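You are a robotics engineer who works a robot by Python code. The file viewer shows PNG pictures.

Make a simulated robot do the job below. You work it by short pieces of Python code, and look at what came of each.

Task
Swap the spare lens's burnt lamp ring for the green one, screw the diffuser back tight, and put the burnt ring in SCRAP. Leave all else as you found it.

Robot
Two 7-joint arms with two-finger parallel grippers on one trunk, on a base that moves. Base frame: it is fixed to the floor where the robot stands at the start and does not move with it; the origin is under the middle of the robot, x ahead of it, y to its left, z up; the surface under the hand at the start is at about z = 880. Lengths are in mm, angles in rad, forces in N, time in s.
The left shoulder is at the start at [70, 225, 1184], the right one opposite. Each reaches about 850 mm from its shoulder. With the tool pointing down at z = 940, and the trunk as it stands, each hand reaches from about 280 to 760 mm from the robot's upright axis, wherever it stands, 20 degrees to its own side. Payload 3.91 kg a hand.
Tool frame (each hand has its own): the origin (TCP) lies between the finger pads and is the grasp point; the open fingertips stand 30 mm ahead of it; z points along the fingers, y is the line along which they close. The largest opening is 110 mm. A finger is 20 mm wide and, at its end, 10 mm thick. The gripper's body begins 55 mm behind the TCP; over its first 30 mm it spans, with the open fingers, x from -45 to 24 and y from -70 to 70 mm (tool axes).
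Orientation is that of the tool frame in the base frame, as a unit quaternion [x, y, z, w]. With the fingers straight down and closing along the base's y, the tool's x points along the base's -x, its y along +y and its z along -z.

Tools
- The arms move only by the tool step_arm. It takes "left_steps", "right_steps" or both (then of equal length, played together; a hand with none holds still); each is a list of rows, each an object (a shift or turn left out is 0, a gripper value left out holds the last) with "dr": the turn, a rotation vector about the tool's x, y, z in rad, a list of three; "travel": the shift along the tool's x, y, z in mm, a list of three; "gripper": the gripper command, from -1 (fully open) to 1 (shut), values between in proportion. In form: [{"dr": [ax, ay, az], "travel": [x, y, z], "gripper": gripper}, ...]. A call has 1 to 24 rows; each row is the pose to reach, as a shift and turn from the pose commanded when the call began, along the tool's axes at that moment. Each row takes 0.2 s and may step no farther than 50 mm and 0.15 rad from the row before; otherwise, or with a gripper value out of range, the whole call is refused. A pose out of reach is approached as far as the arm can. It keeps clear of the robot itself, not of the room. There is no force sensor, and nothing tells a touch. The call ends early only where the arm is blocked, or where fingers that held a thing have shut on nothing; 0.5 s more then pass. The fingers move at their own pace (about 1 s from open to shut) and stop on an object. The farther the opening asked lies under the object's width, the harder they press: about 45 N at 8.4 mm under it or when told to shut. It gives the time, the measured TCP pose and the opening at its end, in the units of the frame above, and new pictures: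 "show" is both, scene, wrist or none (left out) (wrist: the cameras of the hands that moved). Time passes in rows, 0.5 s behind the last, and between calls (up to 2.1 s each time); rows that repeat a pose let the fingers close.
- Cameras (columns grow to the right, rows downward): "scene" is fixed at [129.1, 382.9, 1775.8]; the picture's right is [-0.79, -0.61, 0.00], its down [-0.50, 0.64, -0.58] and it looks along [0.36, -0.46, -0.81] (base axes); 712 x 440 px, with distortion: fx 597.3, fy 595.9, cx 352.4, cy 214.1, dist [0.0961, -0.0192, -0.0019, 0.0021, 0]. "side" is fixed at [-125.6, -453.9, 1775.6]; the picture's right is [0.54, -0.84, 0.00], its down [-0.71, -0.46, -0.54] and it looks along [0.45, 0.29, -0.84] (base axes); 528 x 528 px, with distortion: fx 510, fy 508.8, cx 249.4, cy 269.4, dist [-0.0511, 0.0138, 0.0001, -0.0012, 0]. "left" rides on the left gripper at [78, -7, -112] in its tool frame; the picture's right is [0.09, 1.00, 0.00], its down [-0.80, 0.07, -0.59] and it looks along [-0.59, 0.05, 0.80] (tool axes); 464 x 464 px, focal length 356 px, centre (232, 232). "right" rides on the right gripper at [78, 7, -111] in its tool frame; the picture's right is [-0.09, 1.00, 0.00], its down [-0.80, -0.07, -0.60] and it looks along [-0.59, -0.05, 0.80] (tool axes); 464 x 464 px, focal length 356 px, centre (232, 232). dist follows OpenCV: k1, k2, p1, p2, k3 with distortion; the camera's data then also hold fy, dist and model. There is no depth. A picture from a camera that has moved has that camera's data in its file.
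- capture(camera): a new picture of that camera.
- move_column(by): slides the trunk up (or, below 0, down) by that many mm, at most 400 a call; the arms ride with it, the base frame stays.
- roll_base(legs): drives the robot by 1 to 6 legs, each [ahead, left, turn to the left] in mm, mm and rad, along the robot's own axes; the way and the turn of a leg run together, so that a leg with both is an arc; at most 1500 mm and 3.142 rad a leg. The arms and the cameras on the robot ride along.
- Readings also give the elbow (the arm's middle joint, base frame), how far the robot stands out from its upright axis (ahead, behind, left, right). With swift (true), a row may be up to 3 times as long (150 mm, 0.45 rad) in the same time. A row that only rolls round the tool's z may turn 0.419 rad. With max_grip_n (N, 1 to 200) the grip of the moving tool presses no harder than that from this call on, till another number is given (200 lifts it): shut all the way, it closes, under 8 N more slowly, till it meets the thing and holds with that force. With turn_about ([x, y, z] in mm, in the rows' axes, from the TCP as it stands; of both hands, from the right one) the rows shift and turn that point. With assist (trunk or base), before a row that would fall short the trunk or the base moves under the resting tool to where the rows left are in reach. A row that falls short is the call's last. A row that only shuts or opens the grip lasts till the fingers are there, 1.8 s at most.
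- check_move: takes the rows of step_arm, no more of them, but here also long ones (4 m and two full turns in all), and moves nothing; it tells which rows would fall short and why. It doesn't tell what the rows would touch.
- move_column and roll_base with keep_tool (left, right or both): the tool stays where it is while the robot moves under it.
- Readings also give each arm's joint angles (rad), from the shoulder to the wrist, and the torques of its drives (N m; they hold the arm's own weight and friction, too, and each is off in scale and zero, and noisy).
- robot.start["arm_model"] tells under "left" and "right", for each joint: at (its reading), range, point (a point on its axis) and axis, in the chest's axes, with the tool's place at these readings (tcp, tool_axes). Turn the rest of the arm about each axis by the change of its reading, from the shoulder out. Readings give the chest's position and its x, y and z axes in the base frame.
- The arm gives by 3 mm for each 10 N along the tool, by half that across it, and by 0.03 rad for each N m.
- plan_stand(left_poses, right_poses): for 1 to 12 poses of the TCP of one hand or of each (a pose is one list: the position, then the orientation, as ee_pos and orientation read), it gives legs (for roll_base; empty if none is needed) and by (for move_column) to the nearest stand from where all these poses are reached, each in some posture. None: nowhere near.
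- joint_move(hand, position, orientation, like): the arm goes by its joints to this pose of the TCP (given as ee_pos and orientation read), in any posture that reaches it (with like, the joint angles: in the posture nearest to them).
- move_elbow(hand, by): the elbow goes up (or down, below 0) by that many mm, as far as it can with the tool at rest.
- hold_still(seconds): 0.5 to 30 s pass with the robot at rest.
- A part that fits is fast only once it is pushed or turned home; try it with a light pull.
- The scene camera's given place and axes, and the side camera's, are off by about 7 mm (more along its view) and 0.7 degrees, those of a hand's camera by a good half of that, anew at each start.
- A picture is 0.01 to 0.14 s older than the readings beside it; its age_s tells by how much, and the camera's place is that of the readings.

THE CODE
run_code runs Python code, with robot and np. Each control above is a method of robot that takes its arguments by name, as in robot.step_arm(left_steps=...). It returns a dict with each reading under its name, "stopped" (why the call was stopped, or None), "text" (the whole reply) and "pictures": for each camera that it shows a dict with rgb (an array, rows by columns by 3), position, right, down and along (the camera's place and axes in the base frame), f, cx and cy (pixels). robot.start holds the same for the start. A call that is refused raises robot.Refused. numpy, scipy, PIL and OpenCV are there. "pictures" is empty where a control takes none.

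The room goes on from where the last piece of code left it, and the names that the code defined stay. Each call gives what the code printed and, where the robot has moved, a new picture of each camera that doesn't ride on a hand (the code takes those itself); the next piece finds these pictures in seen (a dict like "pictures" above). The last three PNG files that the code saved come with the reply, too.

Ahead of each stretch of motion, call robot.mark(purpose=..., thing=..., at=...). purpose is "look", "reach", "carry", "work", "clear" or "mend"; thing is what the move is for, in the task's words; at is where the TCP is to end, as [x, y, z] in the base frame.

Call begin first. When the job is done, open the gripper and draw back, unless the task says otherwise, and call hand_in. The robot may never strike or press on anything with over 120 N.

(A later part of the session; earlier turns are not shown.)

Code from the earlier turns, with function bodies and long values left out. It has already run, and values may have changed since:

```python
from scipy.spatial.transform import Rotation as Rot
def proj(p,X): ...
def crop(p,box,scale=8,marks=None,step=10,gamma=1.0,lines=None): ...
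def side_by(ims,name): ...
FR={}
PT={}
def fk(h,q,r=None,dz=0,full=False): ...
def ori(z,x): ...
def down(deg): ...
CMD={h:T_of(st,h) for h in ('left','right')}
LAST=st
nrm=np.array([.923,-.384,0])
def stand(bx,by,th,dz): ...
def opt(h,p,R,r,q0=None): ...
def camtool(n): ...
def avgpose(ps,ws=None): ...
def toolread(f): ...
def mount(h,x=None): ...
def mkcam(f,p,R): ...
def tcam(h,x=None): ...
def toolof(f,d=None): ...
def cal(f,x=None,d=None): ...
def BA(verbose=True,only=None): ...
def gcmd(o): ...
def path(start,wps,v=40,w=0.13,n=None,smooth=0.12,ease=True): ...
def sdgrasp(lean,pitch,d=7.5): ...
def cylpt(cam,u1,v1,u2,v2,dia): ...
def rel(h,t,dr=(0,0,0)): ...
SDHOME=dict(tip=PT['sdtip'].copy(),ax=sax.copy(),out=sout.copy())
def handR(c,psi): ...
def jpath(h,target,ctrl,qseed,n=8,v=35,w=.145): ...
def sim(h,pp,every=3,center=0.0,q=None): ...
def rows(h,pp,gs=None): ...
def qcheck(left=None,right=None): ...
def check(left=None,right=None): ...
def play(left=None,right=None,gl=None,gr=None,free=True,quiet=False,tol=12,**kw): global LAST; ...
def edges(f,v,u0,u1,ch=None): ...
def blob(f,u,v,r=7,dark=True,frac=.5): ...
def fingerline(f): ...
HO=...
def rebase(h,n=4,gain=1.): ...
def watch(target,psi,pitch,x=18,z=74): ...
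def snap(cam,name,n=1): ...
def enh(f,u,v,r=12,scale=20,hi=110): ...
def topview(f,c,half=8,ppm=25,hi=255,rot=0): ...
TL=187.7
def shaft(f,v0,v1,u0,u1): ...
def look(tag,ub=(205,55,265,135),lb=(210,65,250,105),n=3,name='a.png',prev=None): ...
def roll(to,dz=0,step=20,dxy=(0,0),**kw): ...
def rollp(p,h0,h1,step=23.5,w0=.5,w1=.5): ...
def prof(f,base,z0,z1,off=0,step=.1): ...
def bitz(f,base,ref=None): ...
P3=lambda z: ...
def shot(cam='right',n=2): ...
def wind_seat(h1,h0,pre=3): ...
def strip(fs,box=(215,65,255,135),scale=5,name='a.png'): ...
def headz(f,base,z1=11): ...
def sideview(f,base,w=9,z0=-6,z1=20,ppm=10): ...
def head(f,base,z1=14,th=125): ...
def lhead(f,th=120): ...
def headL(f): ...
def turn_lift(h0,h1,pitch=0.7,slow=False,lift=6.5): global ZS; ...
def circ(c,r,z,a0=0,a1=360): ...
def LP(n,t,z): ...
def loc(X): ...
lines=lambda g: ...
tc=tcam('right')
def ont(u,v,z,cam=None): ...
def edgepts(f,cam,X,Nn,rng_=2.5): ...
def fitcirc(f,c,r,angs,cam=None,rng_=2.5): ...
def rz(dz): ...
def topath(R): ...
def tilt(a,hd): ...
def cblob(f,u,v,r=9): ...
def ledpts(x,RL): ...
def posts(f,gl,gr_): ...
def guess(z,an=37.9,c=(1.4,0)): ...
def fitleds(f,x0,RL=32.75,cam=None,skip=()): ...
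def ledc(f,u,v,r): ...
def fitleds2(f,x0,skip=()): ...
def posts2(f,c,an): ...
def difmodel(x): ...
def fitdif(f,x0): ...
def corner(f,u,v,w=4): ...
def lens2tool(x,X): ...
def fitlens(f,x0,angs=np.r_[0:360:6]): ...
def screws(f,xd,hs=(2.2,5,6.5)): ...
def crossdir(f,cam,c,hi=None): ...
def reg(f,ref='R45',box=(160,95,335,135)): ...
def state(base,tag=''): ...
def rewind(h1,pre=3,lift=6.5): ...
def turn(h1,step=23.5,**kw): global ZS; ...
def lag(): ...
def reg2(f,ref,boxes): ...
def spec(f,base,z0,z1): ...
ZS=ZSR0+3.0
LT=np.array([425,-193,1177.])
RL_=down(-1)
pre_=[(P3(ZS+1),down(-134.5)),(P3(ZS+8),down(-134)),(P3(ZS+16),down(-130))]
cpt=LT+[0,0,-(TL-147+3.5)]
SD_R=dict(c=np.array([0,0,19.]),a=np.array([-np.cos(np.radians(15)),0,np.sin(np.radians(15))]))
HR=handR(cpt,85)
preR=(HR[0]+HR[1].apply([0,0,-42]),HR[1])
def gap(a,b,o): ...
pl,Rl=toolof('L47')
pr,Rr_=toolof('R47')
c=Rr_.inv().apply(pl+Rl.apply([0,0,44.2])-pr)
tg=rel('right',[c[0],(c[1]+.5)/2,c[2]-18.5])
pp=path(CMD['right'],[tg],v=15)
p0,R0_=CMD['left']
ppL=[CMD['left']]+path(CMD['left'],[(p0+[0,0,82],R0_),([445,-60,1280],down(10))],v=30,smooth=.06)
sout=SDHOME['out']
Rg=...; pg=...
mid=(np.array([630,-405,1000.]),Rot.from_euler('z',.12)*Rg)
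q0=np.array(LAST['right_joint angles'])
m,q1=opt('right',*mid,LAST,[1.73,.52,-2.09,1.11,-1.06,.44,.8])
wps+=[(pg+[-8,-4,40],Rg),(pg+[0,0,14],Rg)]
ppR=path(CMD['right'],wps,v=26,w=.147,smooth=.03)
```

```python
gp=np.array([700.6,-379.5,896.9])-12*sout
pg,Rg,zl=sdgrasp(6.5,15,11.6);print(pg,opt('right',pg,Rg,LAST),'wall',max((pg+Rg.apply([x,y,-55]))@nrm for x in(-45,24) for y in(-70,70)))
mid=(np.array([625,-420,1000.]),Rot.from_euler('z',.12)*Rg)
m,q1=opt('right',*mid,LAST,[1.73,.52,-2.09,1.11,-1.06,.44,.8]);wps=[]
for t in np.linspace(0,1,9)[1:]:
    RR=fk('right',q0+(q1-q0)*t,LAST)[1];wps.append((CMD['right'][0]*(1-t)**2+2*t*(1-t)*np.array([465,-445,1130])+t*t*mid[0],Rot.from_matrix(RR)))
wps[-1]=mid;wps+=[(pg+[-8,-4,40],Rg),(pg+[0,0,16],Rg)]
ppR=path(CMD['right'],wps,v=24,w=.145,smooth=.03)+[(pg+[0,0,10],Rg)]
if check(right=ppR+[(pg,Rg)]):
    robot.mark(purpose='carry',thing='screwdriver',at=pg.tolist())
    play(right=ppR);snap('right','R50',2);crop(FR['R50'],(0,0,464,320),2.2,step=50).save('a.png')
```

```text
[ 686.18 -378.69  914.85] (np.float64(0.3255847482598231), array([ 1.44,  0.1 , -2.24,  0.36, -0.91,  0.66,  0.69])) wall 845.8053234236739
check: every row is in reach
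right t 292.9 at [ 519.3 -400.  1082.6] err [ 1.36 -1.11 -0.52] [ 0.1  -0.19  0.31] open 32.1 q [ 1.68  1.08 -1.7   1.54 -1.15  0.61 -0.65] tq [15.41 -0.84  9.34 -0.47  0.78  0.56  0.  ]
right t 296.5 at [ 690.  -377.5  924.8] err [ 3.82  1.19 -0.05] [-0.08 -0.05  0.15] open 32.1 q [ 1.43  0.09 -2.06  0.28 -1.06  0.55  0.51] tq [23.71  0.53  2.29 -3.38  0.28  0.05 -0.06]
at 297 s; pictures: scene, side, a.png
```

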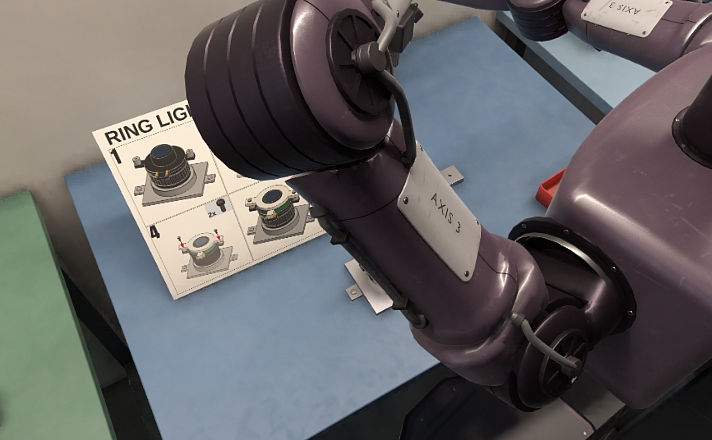

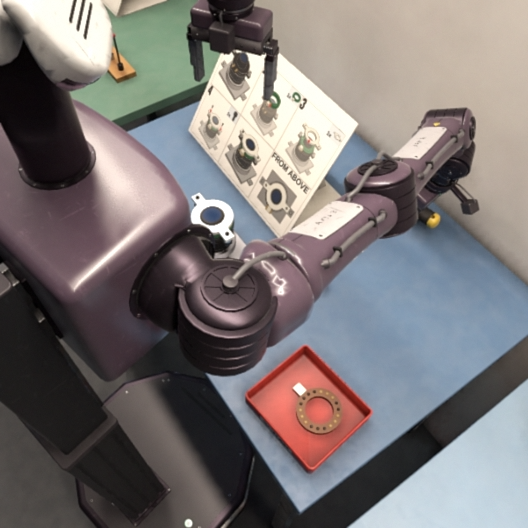

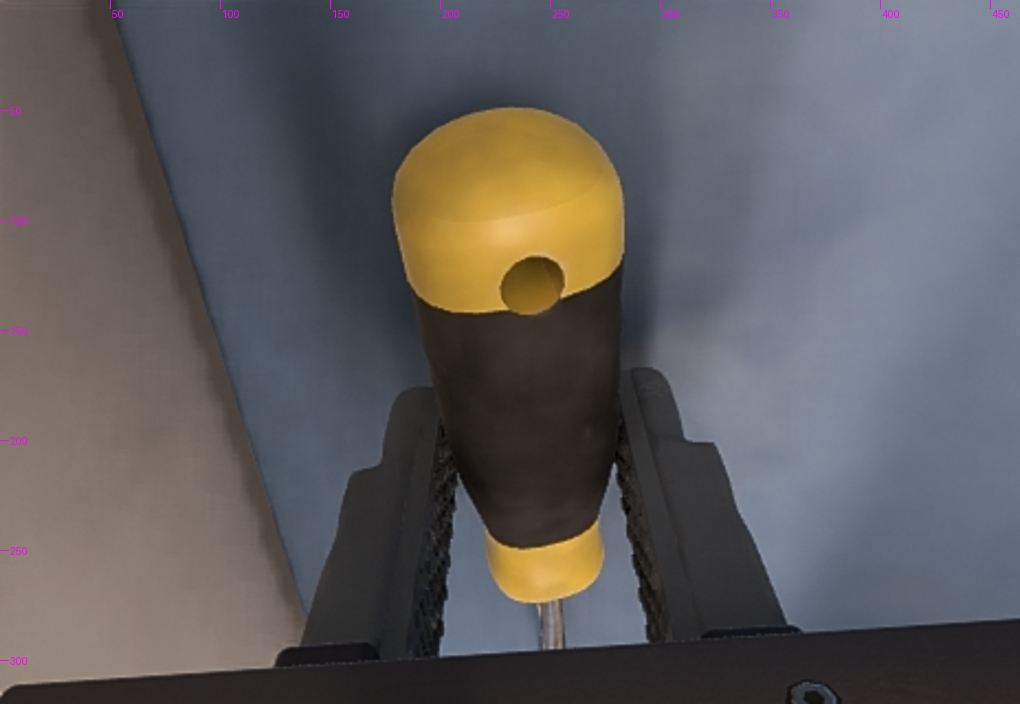

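```python
pp=[(pg+[0,0,z],Rg) for z in(6,2.5,.2,-.6)]
play(right=pp+[pp[-1]],gr=[None]*4+[46],free=False);snap('right','R51',2);crop(FR['R51'],(0,0,464,320),2.2,step=50).save('a.png')
```

```text
right t 298.0 at [ 690.4 -378.4  914.6] err [4.22 0.29 0.35] [0.01 0.02 0.17] open 45.8 q [ 1.42  0.09 -2.15  0.31 -0.98  0.61  0.58] tq [20.46  0.    1.82 -3.28  0.04  0.22 -0.01]
at 298 s; pictures: scene, side, a.png
```

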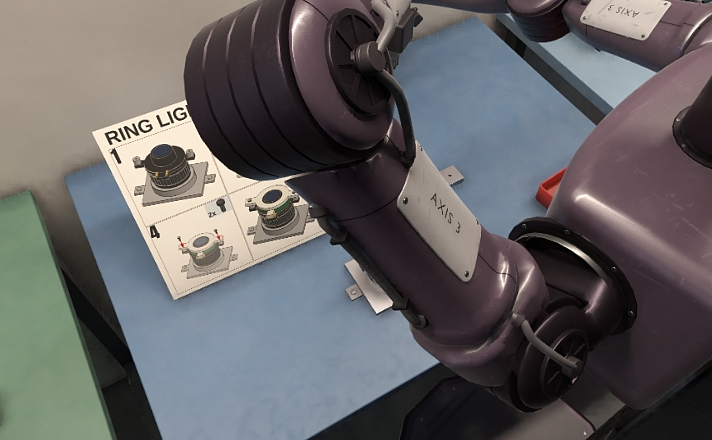

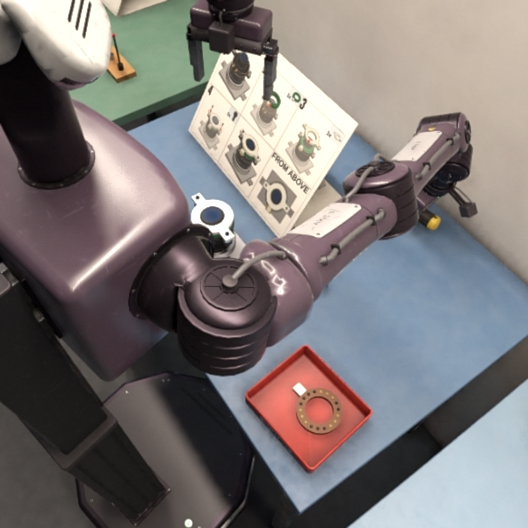

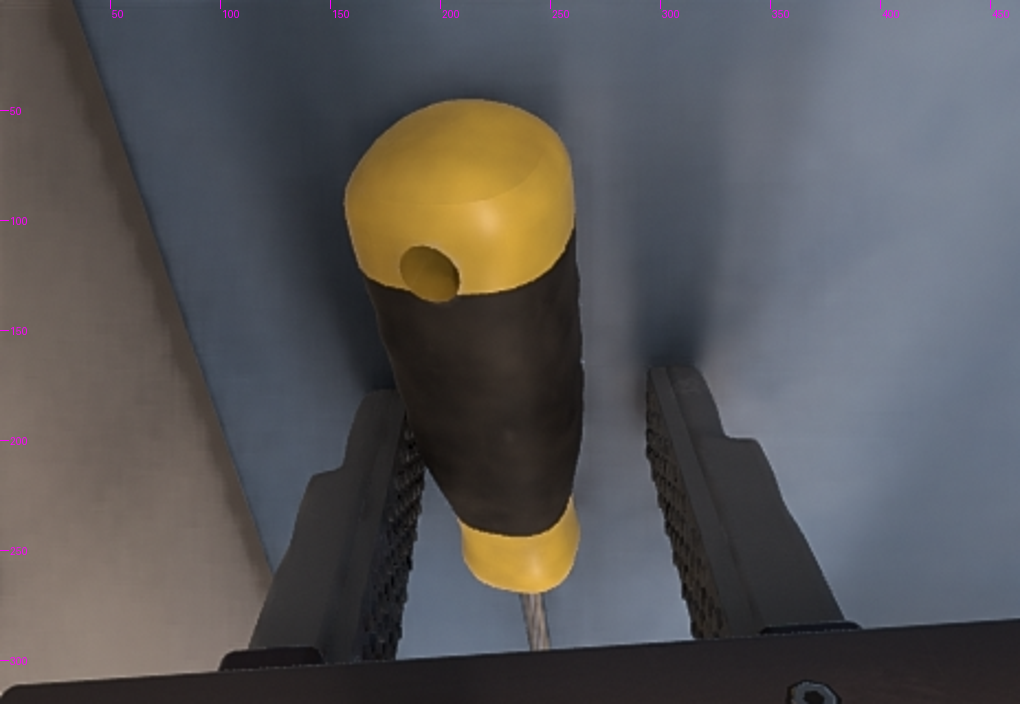

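```python
snap('right','R52',2)
end=np.array([520,-420,1110.])
robot.mark(purpose='clear',thing='screwdriver',at=end.tolist())
p0,R0_=CMD['right']
pp=[(p0+[0.5,0,4],R0_),(p0+[1,-1,14],R0_),(p0+[0,-3,30],R0_)];pp+=path(pp[-1],[(p0+[-8,-8,65],R0_),(end,R0_)],v=35)
if check(right=pp):play(right=pp,gr=[None]*6+[110])
snap('right','R53',2);snap('left','L53',3);snap('side','D53',3);snap('scene','S53',3)
side_by([crop(FR['R52'],(100,0,380,320),2,step=50),crop(FR['R53'],(0,0,464,320),2,step=50,marks=proj(cal('R53'),[PT['sdtip'],PT['sdhole'],PT['cB'],PT['cR'],PT['h1']]))],'a.png')
crop(FR['L53'],(60,0,360,200),4,step=50).save('b.png')
side_by([crop(FR['D0'],(150,90,528,490),2,step=50),crop(FR['D53'],(150,90,528,490),2,step=50)],'c.png')
```

```text
check: every row is in reach
right t 300.9 at [ 521.  -420.6 1112.3] err [ 1.  -0.6  2.3] [ 0.3   0.1  -0.22] open 109.9 q [ 2.06  0.94 -2.01  1.67 -1.27  0.33  0.86] tq [15.09 -3.26  8.45 -2.23  0.34  0.05  0.01]
at 301 s; pictures: scene, side, a.png, b.png, c.png
```

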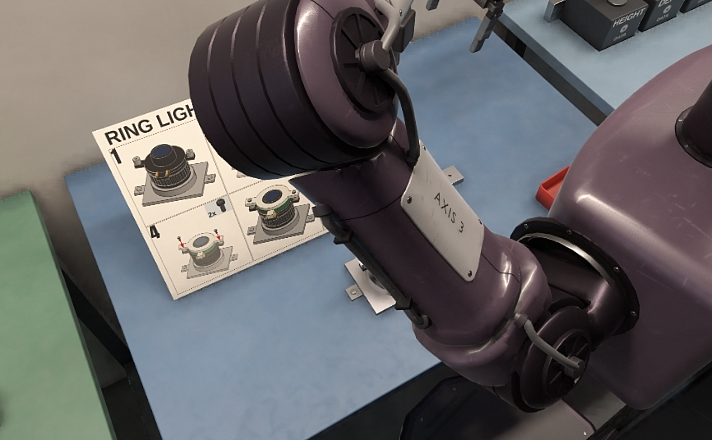

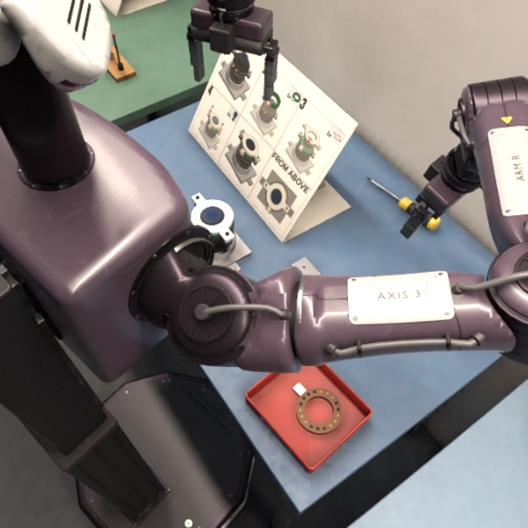

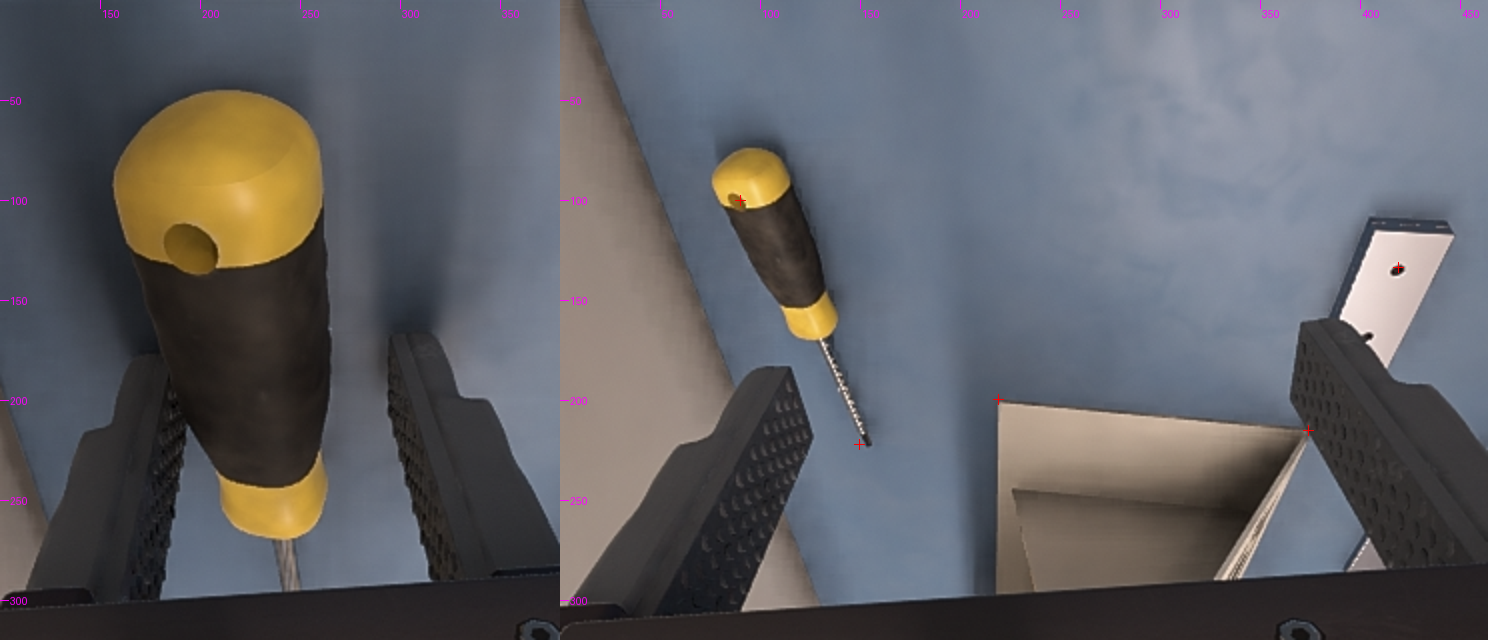

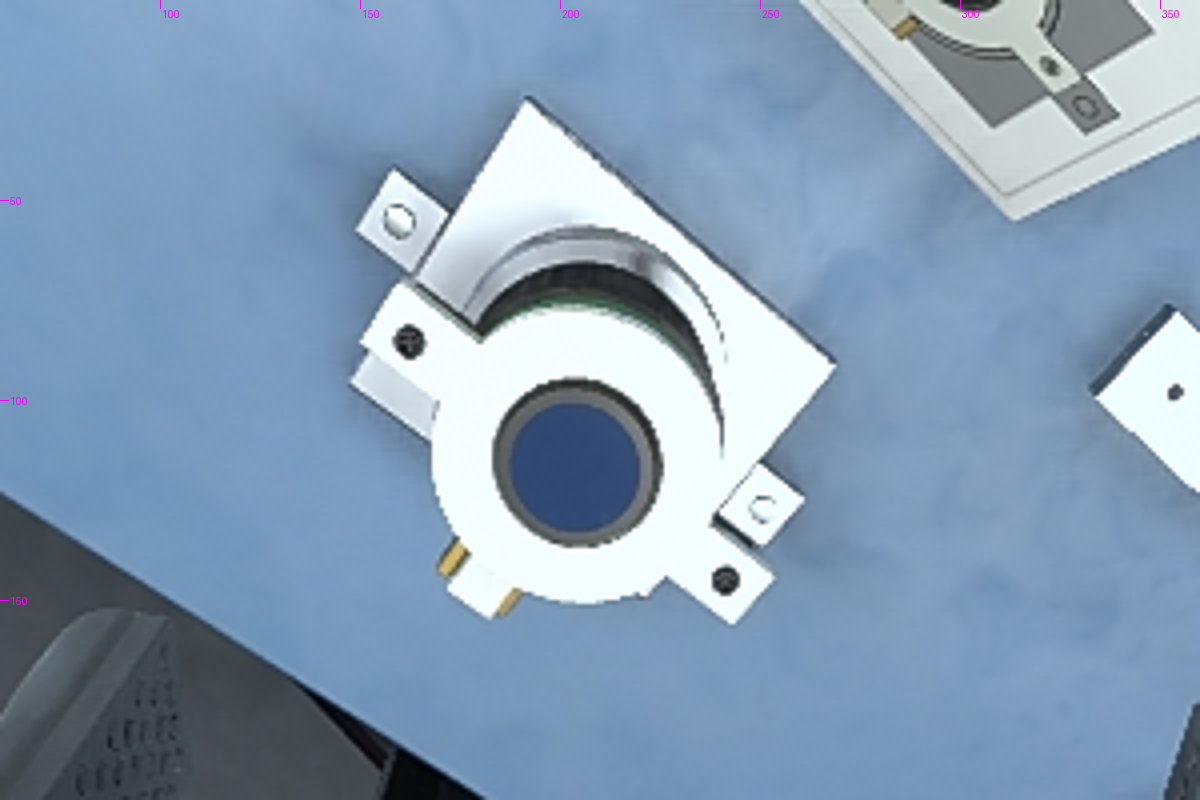

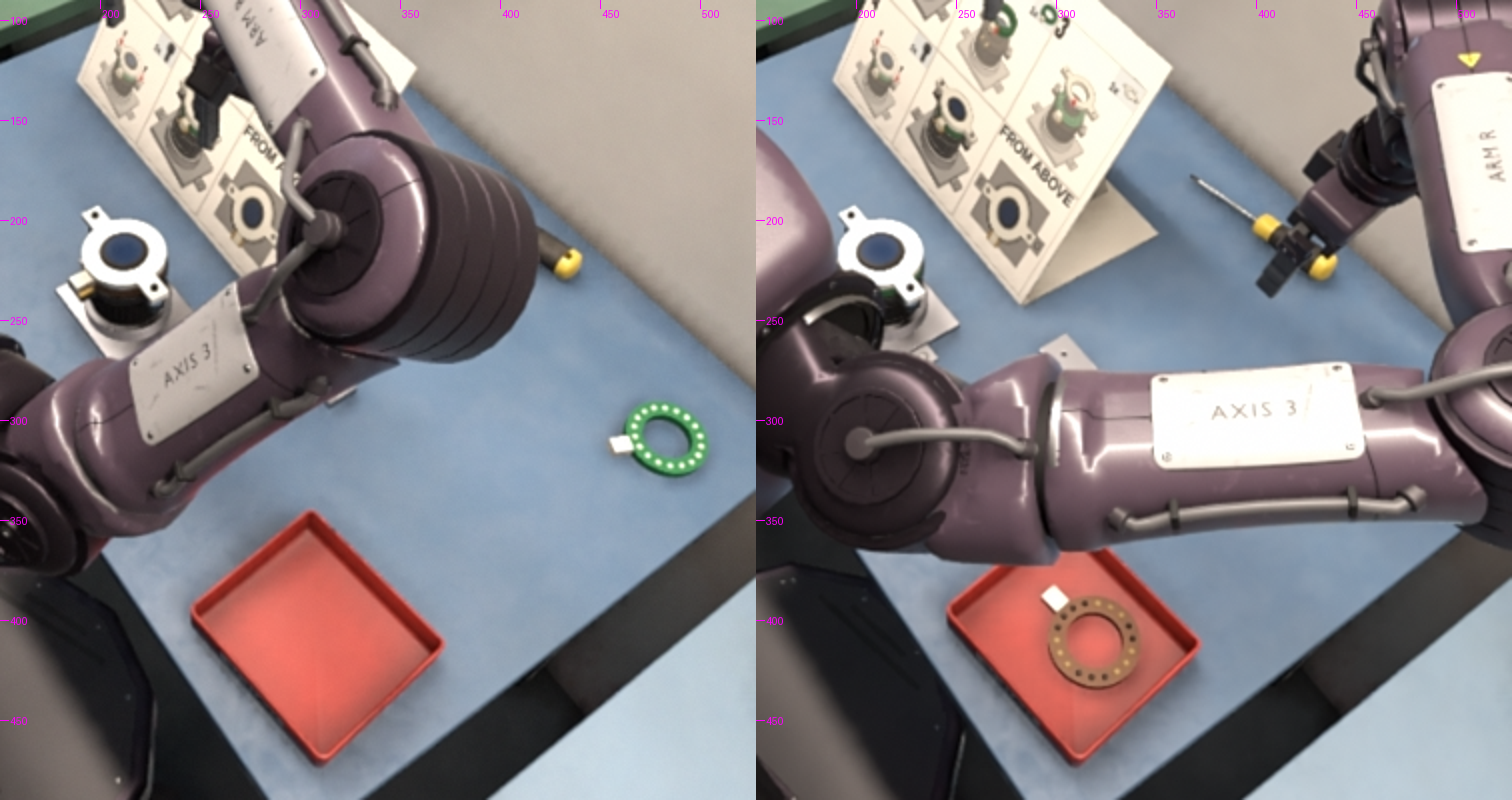

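Request:
hand_in()

```text
Handed in.
```

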